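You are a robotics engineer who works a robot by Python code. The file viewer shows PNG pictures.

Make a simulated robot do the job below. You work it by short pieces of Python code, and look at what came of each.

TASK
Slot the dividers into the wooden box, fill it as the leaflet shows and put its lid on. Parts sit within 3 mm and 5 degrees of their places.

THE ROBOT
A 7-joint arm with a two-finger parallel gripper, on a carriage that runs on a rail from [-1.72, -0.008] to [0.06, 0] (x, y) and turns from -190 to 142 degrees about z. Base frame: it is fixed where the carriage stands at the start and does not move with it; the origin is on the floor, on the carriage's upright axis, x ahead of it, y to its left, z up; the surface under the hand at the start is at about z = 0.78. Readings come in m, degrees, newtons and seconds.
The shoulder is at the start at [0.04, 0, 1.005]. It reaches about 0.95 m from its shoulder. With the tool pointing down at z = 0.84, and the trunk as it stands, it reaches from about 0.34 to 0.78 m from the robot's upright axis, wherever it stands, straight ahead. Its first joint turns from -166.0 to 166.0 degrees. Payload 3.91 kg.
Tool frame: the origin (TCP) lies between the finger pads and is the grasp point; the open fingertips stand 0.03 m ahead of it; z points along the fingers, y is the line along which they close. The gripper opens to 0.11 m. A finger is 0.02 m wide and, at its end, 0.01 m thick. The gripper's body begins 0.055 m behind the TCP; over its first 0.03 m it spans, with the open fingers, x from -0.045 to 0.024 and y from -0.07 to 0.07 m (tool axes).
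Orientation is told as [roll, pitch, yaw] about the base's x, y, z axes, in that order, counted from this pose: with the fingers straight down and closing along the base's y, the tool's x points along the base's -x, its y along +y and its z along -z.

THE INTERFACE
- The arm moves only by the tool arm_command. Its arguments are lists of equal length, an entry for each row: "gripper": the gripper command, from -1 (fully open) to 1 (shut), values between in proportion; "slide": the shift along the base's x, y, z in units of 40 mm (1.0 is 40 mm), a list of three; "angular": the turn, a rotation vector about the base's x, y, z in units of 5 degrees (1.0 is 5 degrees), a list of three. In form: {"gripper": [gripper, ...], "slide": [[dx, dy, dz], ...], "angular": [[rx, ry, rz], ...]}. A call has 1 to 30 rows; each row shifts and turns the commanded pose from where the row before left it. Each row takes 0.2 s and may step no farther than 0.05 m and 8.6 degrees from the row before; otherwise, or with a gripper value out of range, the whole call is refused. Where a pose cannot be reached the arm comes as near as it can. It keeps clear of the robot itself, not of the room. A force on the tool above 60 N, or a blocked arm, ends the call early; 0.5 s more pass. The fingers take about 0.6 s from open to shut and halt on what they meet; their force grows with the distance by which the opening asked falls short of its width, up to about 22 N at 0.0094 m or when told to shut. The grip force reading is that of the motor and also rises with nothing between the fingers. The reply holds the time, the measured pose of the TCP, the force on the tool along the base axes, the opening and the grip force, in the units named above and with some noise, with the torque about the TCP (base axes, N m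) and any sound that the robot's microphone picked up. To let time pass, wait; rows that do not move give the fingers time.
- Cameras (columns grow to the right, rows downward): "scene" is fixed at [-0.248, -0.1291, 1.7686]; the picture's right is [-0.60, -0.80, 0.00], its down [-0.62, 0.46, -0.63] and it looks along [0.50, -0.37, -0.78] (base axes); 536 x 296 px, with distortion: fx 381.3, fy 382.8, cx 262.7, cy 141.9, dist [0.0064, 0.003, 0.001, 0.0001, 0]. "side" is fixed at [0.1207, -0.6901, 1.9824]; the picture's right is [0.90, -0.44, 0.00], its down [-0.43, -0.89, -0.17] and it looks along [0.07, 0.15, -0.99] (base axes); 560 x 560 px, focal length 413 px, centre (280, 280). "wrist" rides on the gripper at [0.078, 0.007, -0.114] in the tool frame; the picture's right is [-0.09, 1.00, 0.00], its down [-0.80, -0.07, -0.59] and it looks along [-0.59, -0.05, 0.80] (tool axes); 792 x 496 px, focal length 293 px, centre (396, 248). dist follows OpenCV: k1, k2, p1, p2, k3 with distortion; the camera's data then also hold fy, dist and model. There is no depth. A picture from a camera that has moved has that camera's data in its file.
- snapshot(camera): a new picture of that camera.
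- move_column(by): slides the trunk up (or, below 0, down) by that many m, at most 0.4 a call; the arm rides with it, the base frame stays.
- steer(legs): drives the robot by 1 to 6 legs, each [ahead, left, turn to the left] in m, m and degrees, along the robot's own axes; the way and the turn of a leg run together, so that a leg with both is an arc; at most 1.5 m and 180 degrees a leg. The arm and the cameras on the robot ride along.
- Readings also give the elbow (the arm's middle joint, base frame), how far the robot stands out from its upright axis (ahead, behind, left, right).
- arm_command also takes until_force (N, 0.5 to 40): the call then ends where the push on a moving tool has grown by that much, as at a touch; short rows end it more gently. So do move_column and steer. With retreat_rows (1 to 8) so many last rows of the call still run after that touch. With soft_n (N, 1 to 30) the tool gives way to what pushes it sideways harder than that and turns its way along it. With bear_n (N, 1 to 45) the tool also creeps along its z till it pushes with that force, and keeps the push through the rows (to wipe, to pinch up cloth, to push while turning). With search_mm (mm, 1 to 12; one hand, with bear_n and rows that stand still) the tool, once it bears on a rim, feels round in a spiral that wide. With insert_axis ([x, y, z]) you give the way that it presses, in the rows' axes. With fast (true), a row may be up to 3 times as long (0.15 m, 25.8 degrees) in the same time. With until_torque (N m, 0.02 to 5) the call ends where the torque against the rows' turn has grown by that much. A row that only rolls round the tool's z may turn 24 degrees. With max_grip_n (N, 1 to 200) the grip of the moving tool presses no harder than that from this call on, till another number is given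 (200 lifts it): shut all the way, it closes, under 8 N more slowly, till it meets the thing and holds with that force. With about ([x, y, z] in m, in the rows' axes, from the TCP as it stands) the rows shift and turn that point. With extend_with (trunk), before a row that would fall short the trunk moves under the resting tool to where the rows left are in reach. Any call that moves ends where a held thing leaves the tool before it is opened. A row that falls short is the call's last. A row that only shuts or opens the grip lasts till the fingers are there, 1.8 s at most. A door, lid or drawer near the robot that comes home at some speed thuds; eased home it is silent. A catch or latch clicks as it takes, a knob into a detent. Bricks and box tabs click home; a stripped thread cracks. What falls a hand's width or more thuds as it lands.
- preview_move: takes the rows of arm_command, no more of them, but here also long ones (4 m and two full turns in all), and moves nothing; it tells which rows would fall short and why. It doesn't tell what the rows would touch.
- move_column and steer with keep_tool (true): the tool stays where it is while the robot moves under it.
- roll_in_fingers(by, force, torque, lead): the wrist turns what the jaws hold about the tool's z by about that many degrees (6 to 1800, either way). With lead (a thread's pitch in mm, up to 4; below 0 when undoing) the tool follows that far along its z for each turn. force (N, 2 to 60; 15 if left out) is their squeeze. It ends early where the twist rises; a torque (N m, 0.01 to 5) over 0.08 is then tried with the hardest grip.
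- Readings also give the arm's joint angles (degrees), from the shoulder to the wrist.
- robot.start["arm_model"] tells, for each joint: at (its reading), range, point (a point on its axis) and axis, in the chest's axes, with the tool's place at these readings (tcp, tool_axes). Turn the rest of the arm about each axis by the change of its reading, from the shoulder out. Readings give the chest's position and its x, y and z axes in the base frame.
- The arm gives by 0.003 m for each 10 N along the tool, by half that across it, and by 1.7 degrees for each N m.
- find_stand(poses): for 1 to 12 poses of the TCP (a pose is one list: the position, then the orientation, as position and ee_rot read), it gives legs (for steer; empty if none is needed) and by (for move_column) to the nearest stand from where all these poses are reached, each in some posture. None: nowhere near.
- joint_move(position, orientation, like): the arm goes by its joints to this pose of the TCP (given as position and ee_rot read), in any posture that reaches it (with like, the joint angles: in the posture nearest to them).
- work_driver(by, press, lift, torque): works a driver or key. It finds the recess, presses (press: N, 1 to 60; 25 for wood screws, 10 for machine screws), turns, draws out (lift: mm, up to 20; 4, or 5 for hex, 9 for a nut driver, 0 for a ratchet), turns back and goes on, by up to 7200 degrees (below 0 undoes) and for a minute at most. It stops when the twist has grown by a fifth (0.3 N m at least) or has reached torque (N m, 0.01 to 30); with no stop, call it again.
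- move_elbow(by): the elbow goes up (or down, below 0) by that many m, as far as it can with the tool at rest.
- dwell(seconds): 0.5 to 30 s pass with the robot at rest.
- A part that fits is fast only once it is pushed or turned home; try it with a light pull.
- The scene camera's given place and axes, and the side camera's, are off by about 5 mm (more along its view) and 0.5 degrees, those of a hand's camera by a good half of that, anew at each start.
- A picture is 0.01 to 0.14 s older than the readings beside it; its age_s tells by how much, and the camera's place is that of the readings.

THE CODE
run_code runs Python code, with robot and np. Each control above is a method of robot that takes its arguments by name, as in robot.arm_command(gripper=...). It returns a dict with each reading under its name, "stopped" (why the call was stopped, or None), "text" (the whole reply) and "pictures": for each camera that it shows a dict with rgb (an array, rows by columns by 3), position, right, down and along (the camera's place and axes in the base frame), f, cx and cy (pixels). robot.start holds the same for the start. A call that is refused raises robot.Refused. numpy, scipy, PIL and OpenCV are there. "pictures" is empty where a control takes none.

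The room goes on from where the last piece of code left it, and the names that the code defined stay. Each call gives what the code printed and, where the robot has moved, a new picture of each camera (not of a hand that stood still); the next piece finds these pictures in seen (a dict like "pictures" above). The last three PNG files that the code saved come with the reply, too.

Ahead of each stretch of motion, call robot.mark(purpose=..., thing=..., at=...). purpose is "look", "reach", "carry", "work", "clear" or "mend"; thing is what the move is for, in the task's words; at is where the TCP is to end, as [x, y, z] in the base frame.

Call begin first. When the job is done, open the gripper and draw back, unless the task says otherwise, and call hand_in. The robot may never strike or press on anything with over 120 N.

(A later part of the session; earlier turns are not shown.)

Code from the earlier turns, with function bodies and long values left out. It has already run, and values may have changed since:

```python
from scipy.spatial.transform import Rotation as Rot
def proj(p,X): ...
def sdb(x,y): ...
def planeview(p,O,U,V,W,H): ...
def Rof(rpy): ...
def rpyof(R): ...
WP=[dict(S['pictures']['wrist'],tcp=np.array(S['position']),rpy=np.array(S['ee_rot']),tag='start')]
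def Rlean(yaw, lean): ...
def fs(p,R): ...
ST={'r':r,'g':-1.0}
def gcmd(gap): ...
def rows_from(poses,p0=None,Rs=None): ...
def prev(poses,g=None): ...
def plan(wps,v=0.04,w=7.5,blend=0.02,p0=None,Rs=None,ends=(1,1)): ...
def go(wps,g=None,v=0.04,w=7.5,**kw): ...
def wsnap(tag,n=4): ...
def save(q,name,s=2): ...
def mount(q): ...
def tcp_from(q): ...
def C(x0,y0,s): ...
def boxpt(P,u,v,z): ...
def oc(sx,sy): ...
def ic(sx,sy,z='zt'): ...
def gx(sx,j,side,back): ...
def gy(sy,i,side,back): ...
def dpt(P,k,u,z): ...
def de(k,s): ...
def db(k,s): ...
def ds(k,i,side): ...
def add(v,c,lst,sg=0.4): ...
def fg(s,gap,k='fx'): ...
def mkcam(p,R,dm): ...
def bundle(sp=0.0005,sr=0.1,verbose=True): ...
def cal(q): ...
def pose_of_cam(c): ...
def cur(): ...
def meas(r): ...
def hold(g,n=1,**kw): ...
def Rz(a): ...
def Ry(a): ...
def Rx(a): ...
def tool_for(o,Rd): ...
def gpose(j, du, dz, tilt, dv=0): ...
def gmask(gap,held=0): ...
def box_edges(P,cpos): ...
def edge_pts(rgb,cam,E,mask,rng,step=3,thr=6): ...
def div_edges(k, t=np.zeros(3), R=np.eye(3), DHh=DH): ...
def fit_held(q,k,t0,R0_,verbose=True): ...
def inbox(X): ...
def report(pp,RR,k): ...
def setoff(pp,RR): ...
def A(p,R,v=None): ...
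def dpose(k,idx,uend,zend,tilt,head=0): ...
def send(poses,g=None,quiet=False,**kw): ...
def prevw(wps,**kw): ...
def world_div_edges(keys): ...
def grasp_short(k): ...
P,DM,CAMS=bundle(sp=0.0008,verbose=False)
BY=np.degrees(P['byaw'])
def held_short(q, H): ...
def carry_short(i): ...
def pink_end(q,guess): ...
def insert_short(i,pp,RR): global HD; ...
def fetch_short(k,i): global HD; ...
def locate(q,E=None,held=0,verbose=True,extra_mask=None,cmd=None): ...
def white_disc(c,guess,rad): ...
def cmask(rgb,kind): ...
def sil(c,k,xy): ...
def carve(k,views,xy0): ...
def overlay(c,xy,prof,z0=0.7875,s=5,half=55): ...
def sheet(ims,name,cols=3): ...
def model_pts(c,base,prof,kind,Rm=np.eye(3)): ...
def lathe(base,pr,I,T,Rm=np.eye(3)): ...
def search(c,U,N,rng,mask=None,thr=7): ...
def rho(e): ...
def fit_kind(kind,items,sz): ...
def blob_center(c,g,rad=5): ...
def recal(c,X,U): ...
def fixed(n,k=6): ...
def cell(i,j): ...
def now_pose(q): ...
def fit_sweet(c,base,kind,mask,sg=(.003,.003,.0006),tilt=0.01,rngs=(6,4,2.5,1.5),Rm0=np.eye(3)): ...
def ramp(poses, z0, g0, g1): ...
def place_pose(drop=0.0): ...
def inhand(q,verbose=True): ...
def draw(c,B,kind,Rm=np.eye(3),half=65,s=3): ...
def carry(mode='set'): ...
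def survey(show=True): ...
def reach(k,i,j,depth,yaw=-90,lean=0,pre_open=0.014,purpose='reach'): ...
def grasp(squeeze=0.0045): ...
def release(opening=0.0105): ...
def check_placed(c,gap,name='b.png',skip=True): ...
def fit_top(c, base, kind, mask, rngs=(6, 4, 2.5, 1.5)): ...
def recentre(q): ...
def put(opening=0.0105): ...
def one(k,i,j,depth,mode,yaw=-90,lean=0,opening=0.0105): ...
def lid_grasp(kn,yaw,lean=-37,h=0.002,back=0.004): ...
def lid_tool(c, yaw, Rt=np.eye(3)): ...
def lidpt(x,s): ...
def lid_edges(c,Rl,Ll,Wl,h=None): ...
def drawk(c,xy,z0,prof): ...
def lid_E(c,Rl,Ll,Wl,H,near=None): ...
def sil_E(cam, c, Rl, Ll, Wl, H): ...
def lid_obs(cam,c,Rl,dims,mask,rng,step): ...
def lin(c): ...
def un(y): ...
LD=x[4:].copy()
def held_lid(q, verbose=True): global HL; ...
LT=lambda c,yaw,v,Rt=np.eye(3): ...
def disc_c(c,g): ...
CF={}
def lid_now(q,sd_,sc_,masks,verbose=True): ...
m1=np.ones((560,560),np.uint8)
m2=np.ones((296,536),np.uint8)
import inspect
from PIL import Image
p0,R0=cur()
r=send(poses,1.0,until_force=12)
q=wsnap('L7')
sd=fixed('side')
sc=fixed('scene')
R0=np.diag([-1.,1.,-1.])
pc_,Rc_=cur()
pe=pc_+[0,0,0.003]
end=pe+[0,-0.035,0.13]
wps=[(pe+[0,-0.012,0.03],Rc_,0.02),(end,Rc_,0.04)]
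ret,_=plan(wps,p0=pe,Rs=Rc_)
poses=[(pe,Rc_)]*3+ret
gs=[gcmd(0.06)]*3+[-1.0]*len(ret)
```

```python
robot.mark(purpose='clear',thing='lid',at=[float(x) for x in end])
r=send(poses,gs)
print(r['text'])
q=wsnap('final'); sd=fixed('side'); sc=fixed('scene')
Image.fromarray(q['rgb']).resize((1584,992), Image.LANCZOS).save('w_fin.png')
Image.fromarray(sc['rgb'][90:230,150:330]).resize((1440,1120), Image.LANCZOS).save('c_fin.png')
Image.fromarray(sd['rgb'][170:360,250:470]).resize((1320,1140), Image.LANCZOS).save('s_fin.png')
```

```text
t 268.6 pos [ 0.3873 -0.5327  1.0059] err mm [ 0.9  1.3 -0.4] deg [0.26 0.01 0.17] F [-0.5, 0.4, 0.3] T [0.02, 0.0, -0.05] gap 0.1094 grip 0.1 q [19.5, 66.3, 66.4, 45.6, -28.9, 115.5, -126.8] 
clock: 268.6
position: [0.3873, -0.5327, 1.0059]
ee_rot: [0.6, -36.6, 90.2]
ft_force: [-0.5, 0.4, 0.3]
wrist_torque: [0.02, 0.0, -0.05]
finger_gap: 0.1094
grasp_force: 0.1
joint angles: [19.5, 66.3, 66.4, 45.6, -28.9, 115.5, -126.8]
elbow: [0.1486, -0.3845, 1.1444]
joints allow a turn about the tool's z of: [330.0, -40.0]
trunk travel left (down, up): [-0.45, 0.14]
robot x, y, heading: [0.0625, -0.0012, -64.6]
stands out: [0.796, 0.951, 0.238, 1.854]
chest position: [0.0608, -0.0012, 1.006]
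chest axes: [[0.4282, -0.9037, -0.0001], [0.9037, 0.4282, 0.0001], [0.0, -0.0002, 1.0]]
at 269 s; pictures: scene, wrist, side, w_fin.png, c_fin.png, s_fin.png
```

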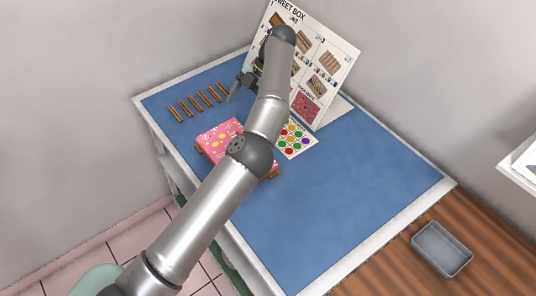

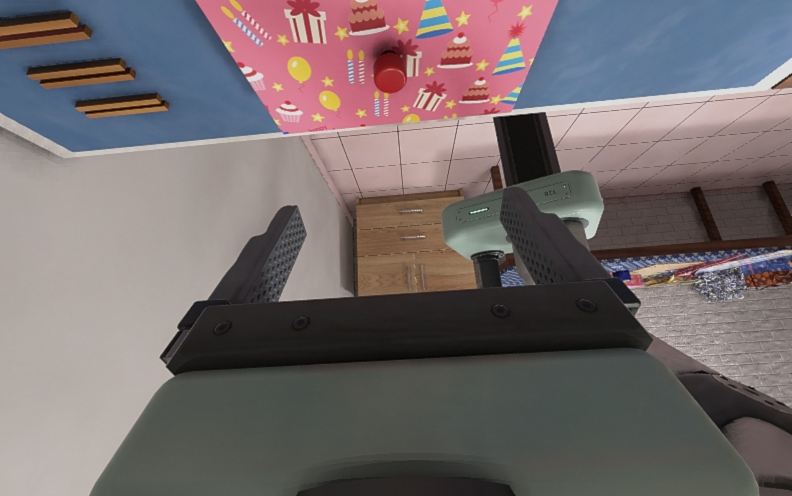

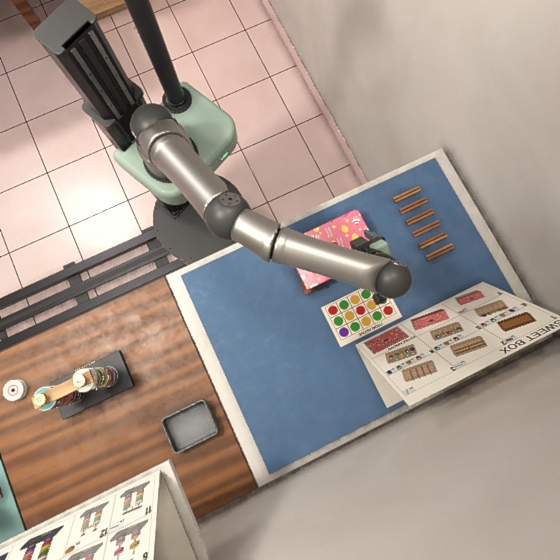

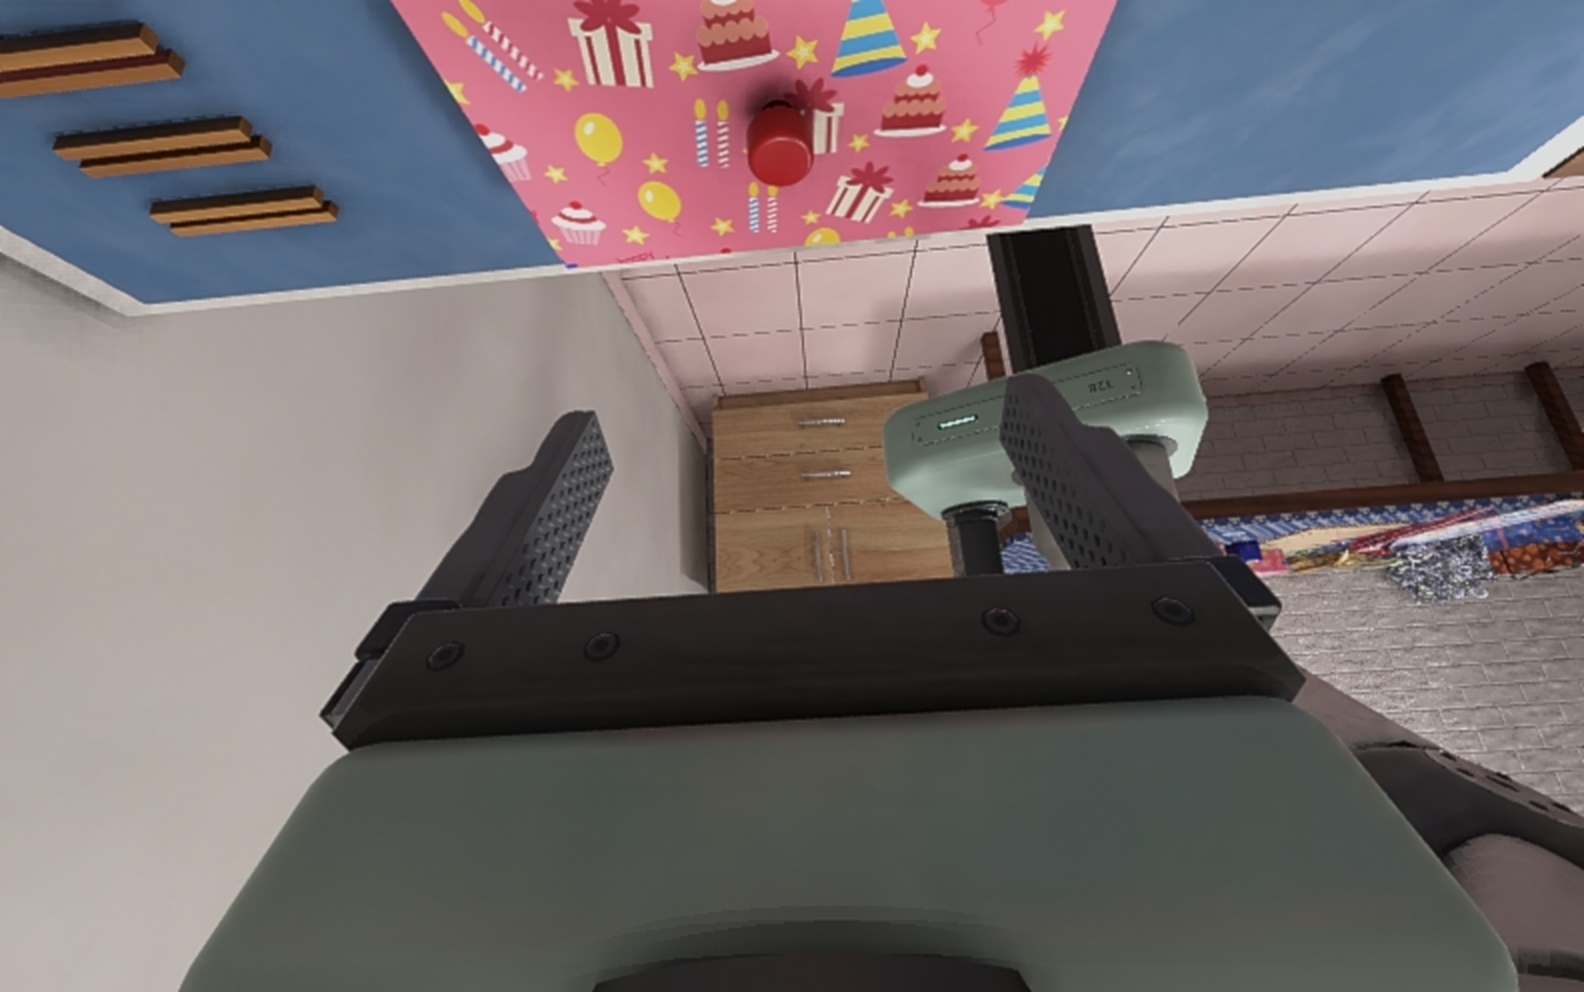

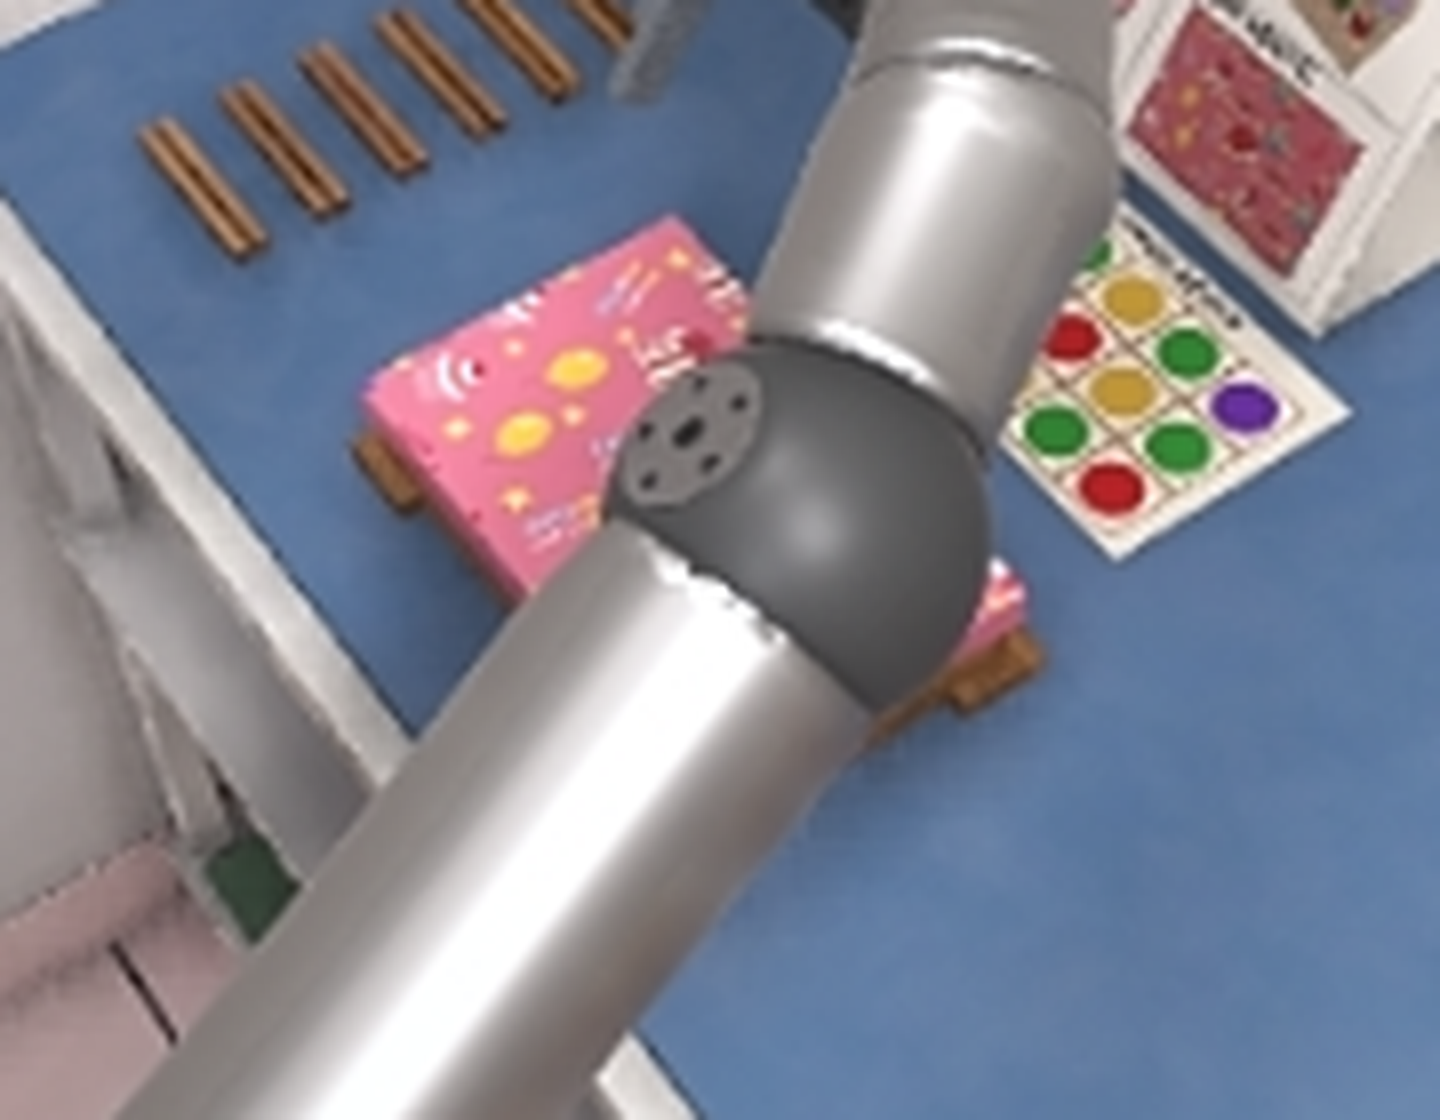

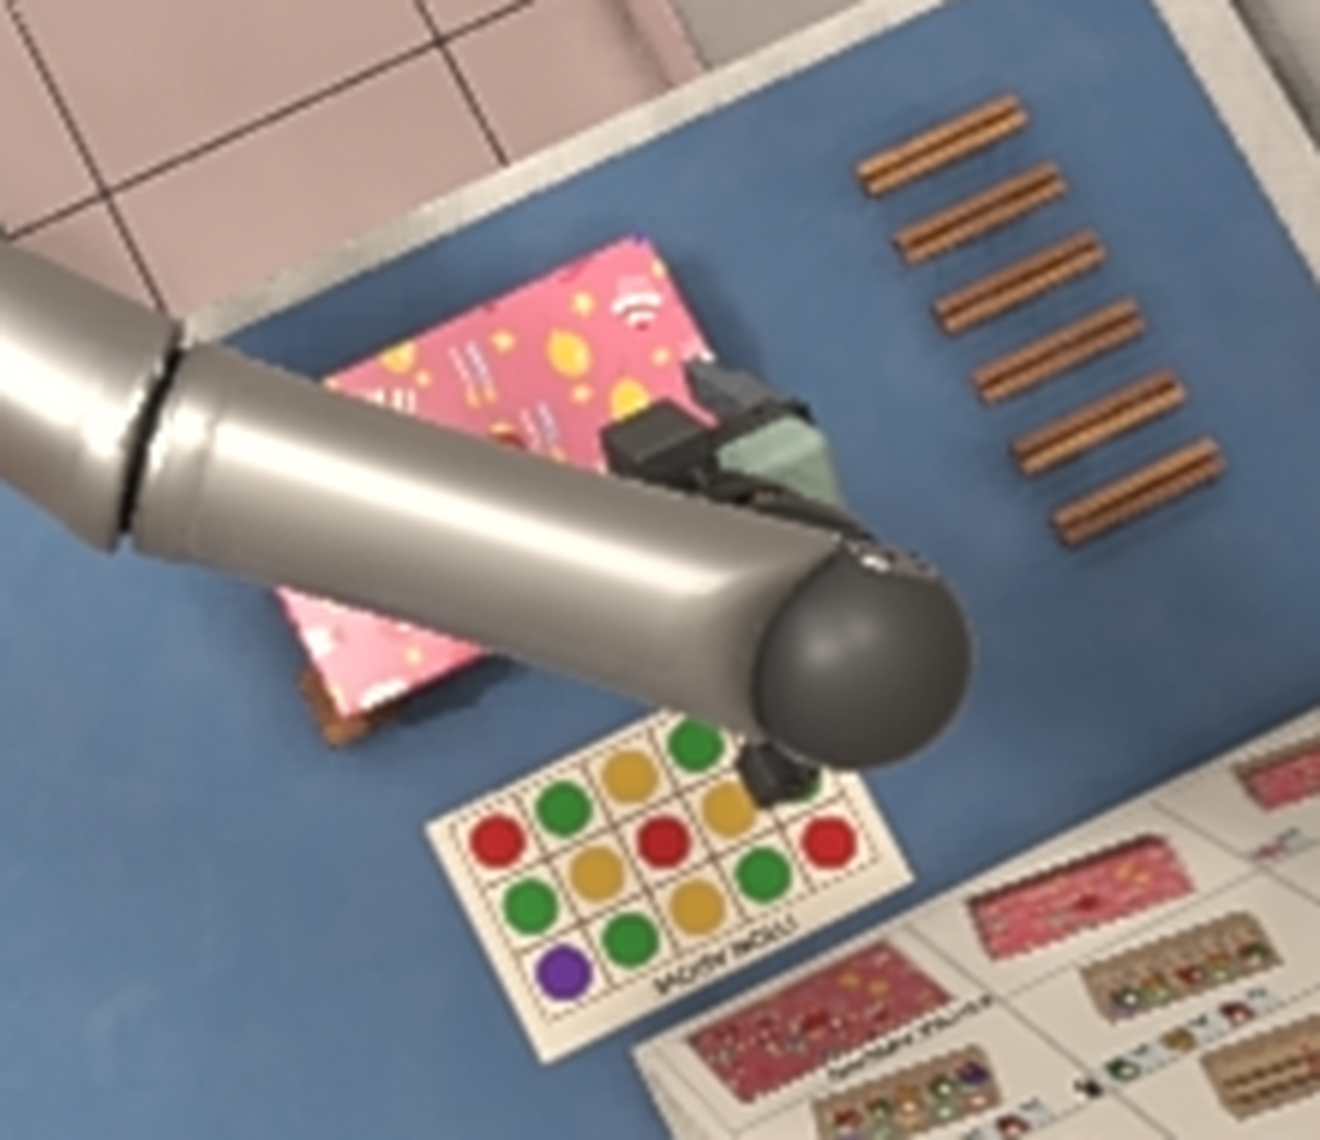

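```python
from PIL import ImageDraw
c_=np.array([P['bx'],P['by'],P['zt']+0.004]); Rl=Rz(180+BY)
pn_,Rn_=now_pose(q)
camw=dict(mkcam(pn_,Rn_,DM),rgb=q['rgb'])
def over(cam,rgb,box,s,name):
    x0,y0,x1,y1=box
    im=Image.fromarray(rgb[y0:y1,x0:x1]).resize(((x1-x0)*s,(y1-y0)*s),Image.LANCZOS); d=ImageDraw.Draw(im)
    C=np.array([[1,1,0],[1,-1,0],[-1,-1,0],[-1,1,0],[1,1,0]])*[LD[0]/2,LD[1]/2,0]@Rl.T+c_
    U=(proj(cam,C)-[x0,y0]+.5)*s
    d.line([tuple(u) for u in U],fill=(0,255,0),width=1); im.save(name)
over(camw,q['rgb'],(170,0,600,160),4,'o_w.png')
over(CF['side'],sd['rgb'],(280,195,400,305),9,'o_s.png')
over(CF['scene'],sc['rgb'],(185,105,295,200),9,'o_c.png')
```

```text
at 269 s; pictures: o_w.png, o_s.png, o_c.png
```

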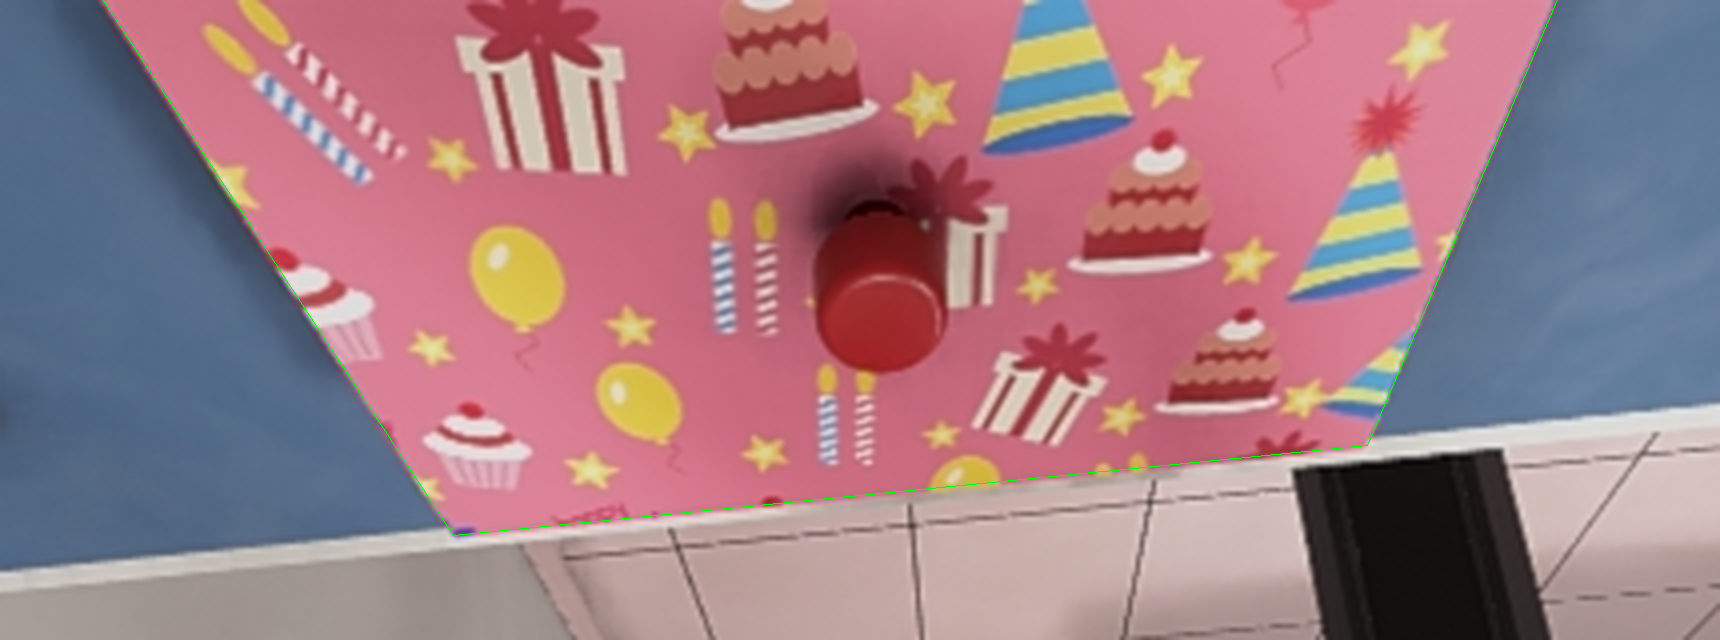

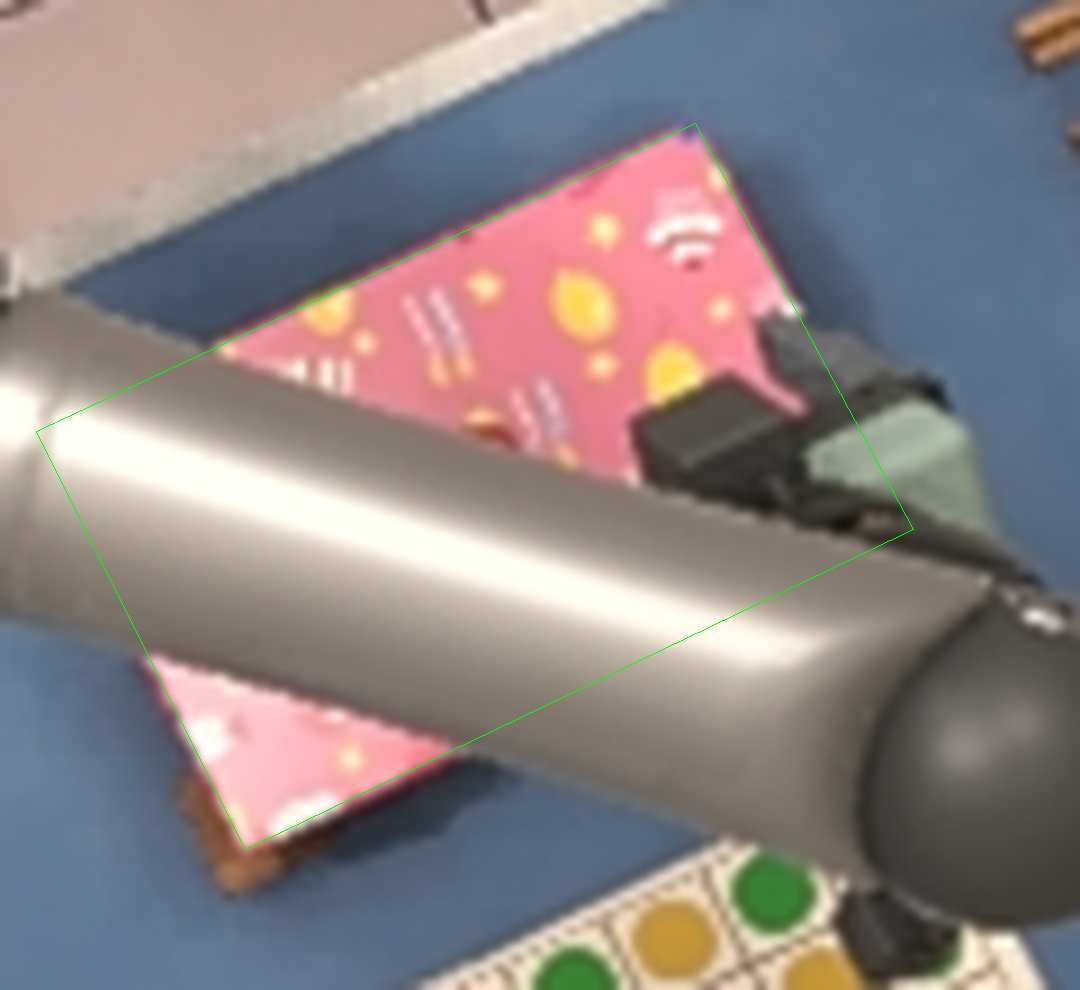

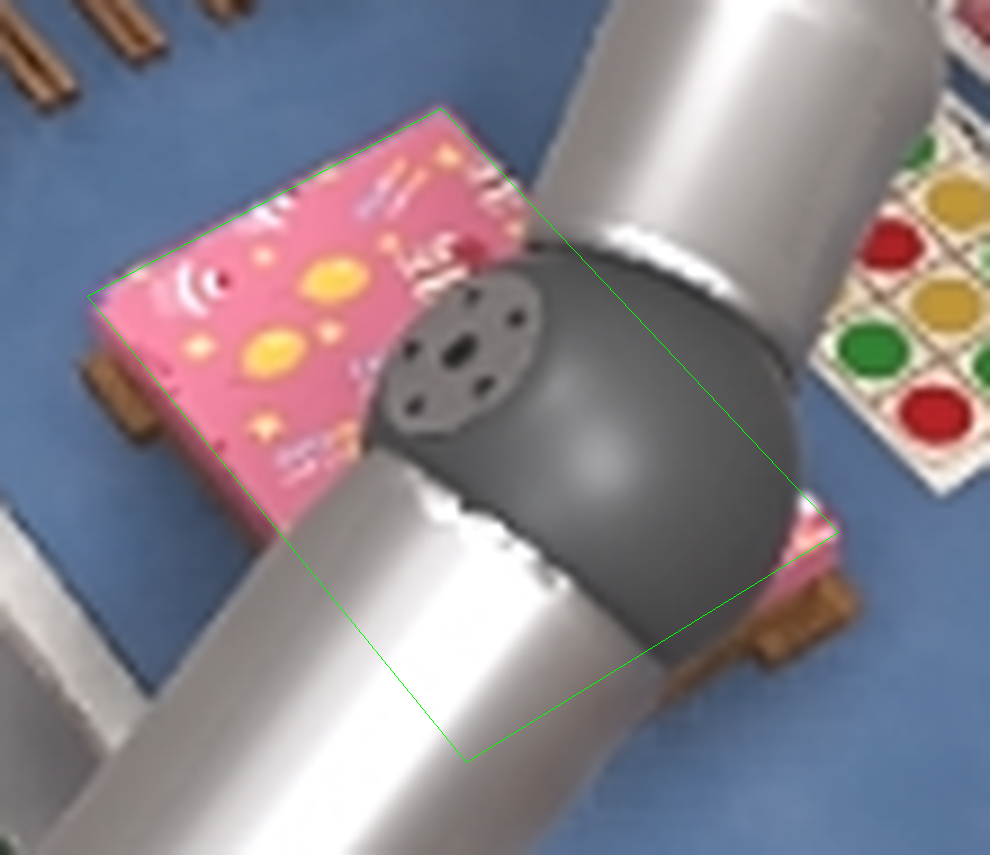

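Request:
hand_in()

```text
Handed in.
```

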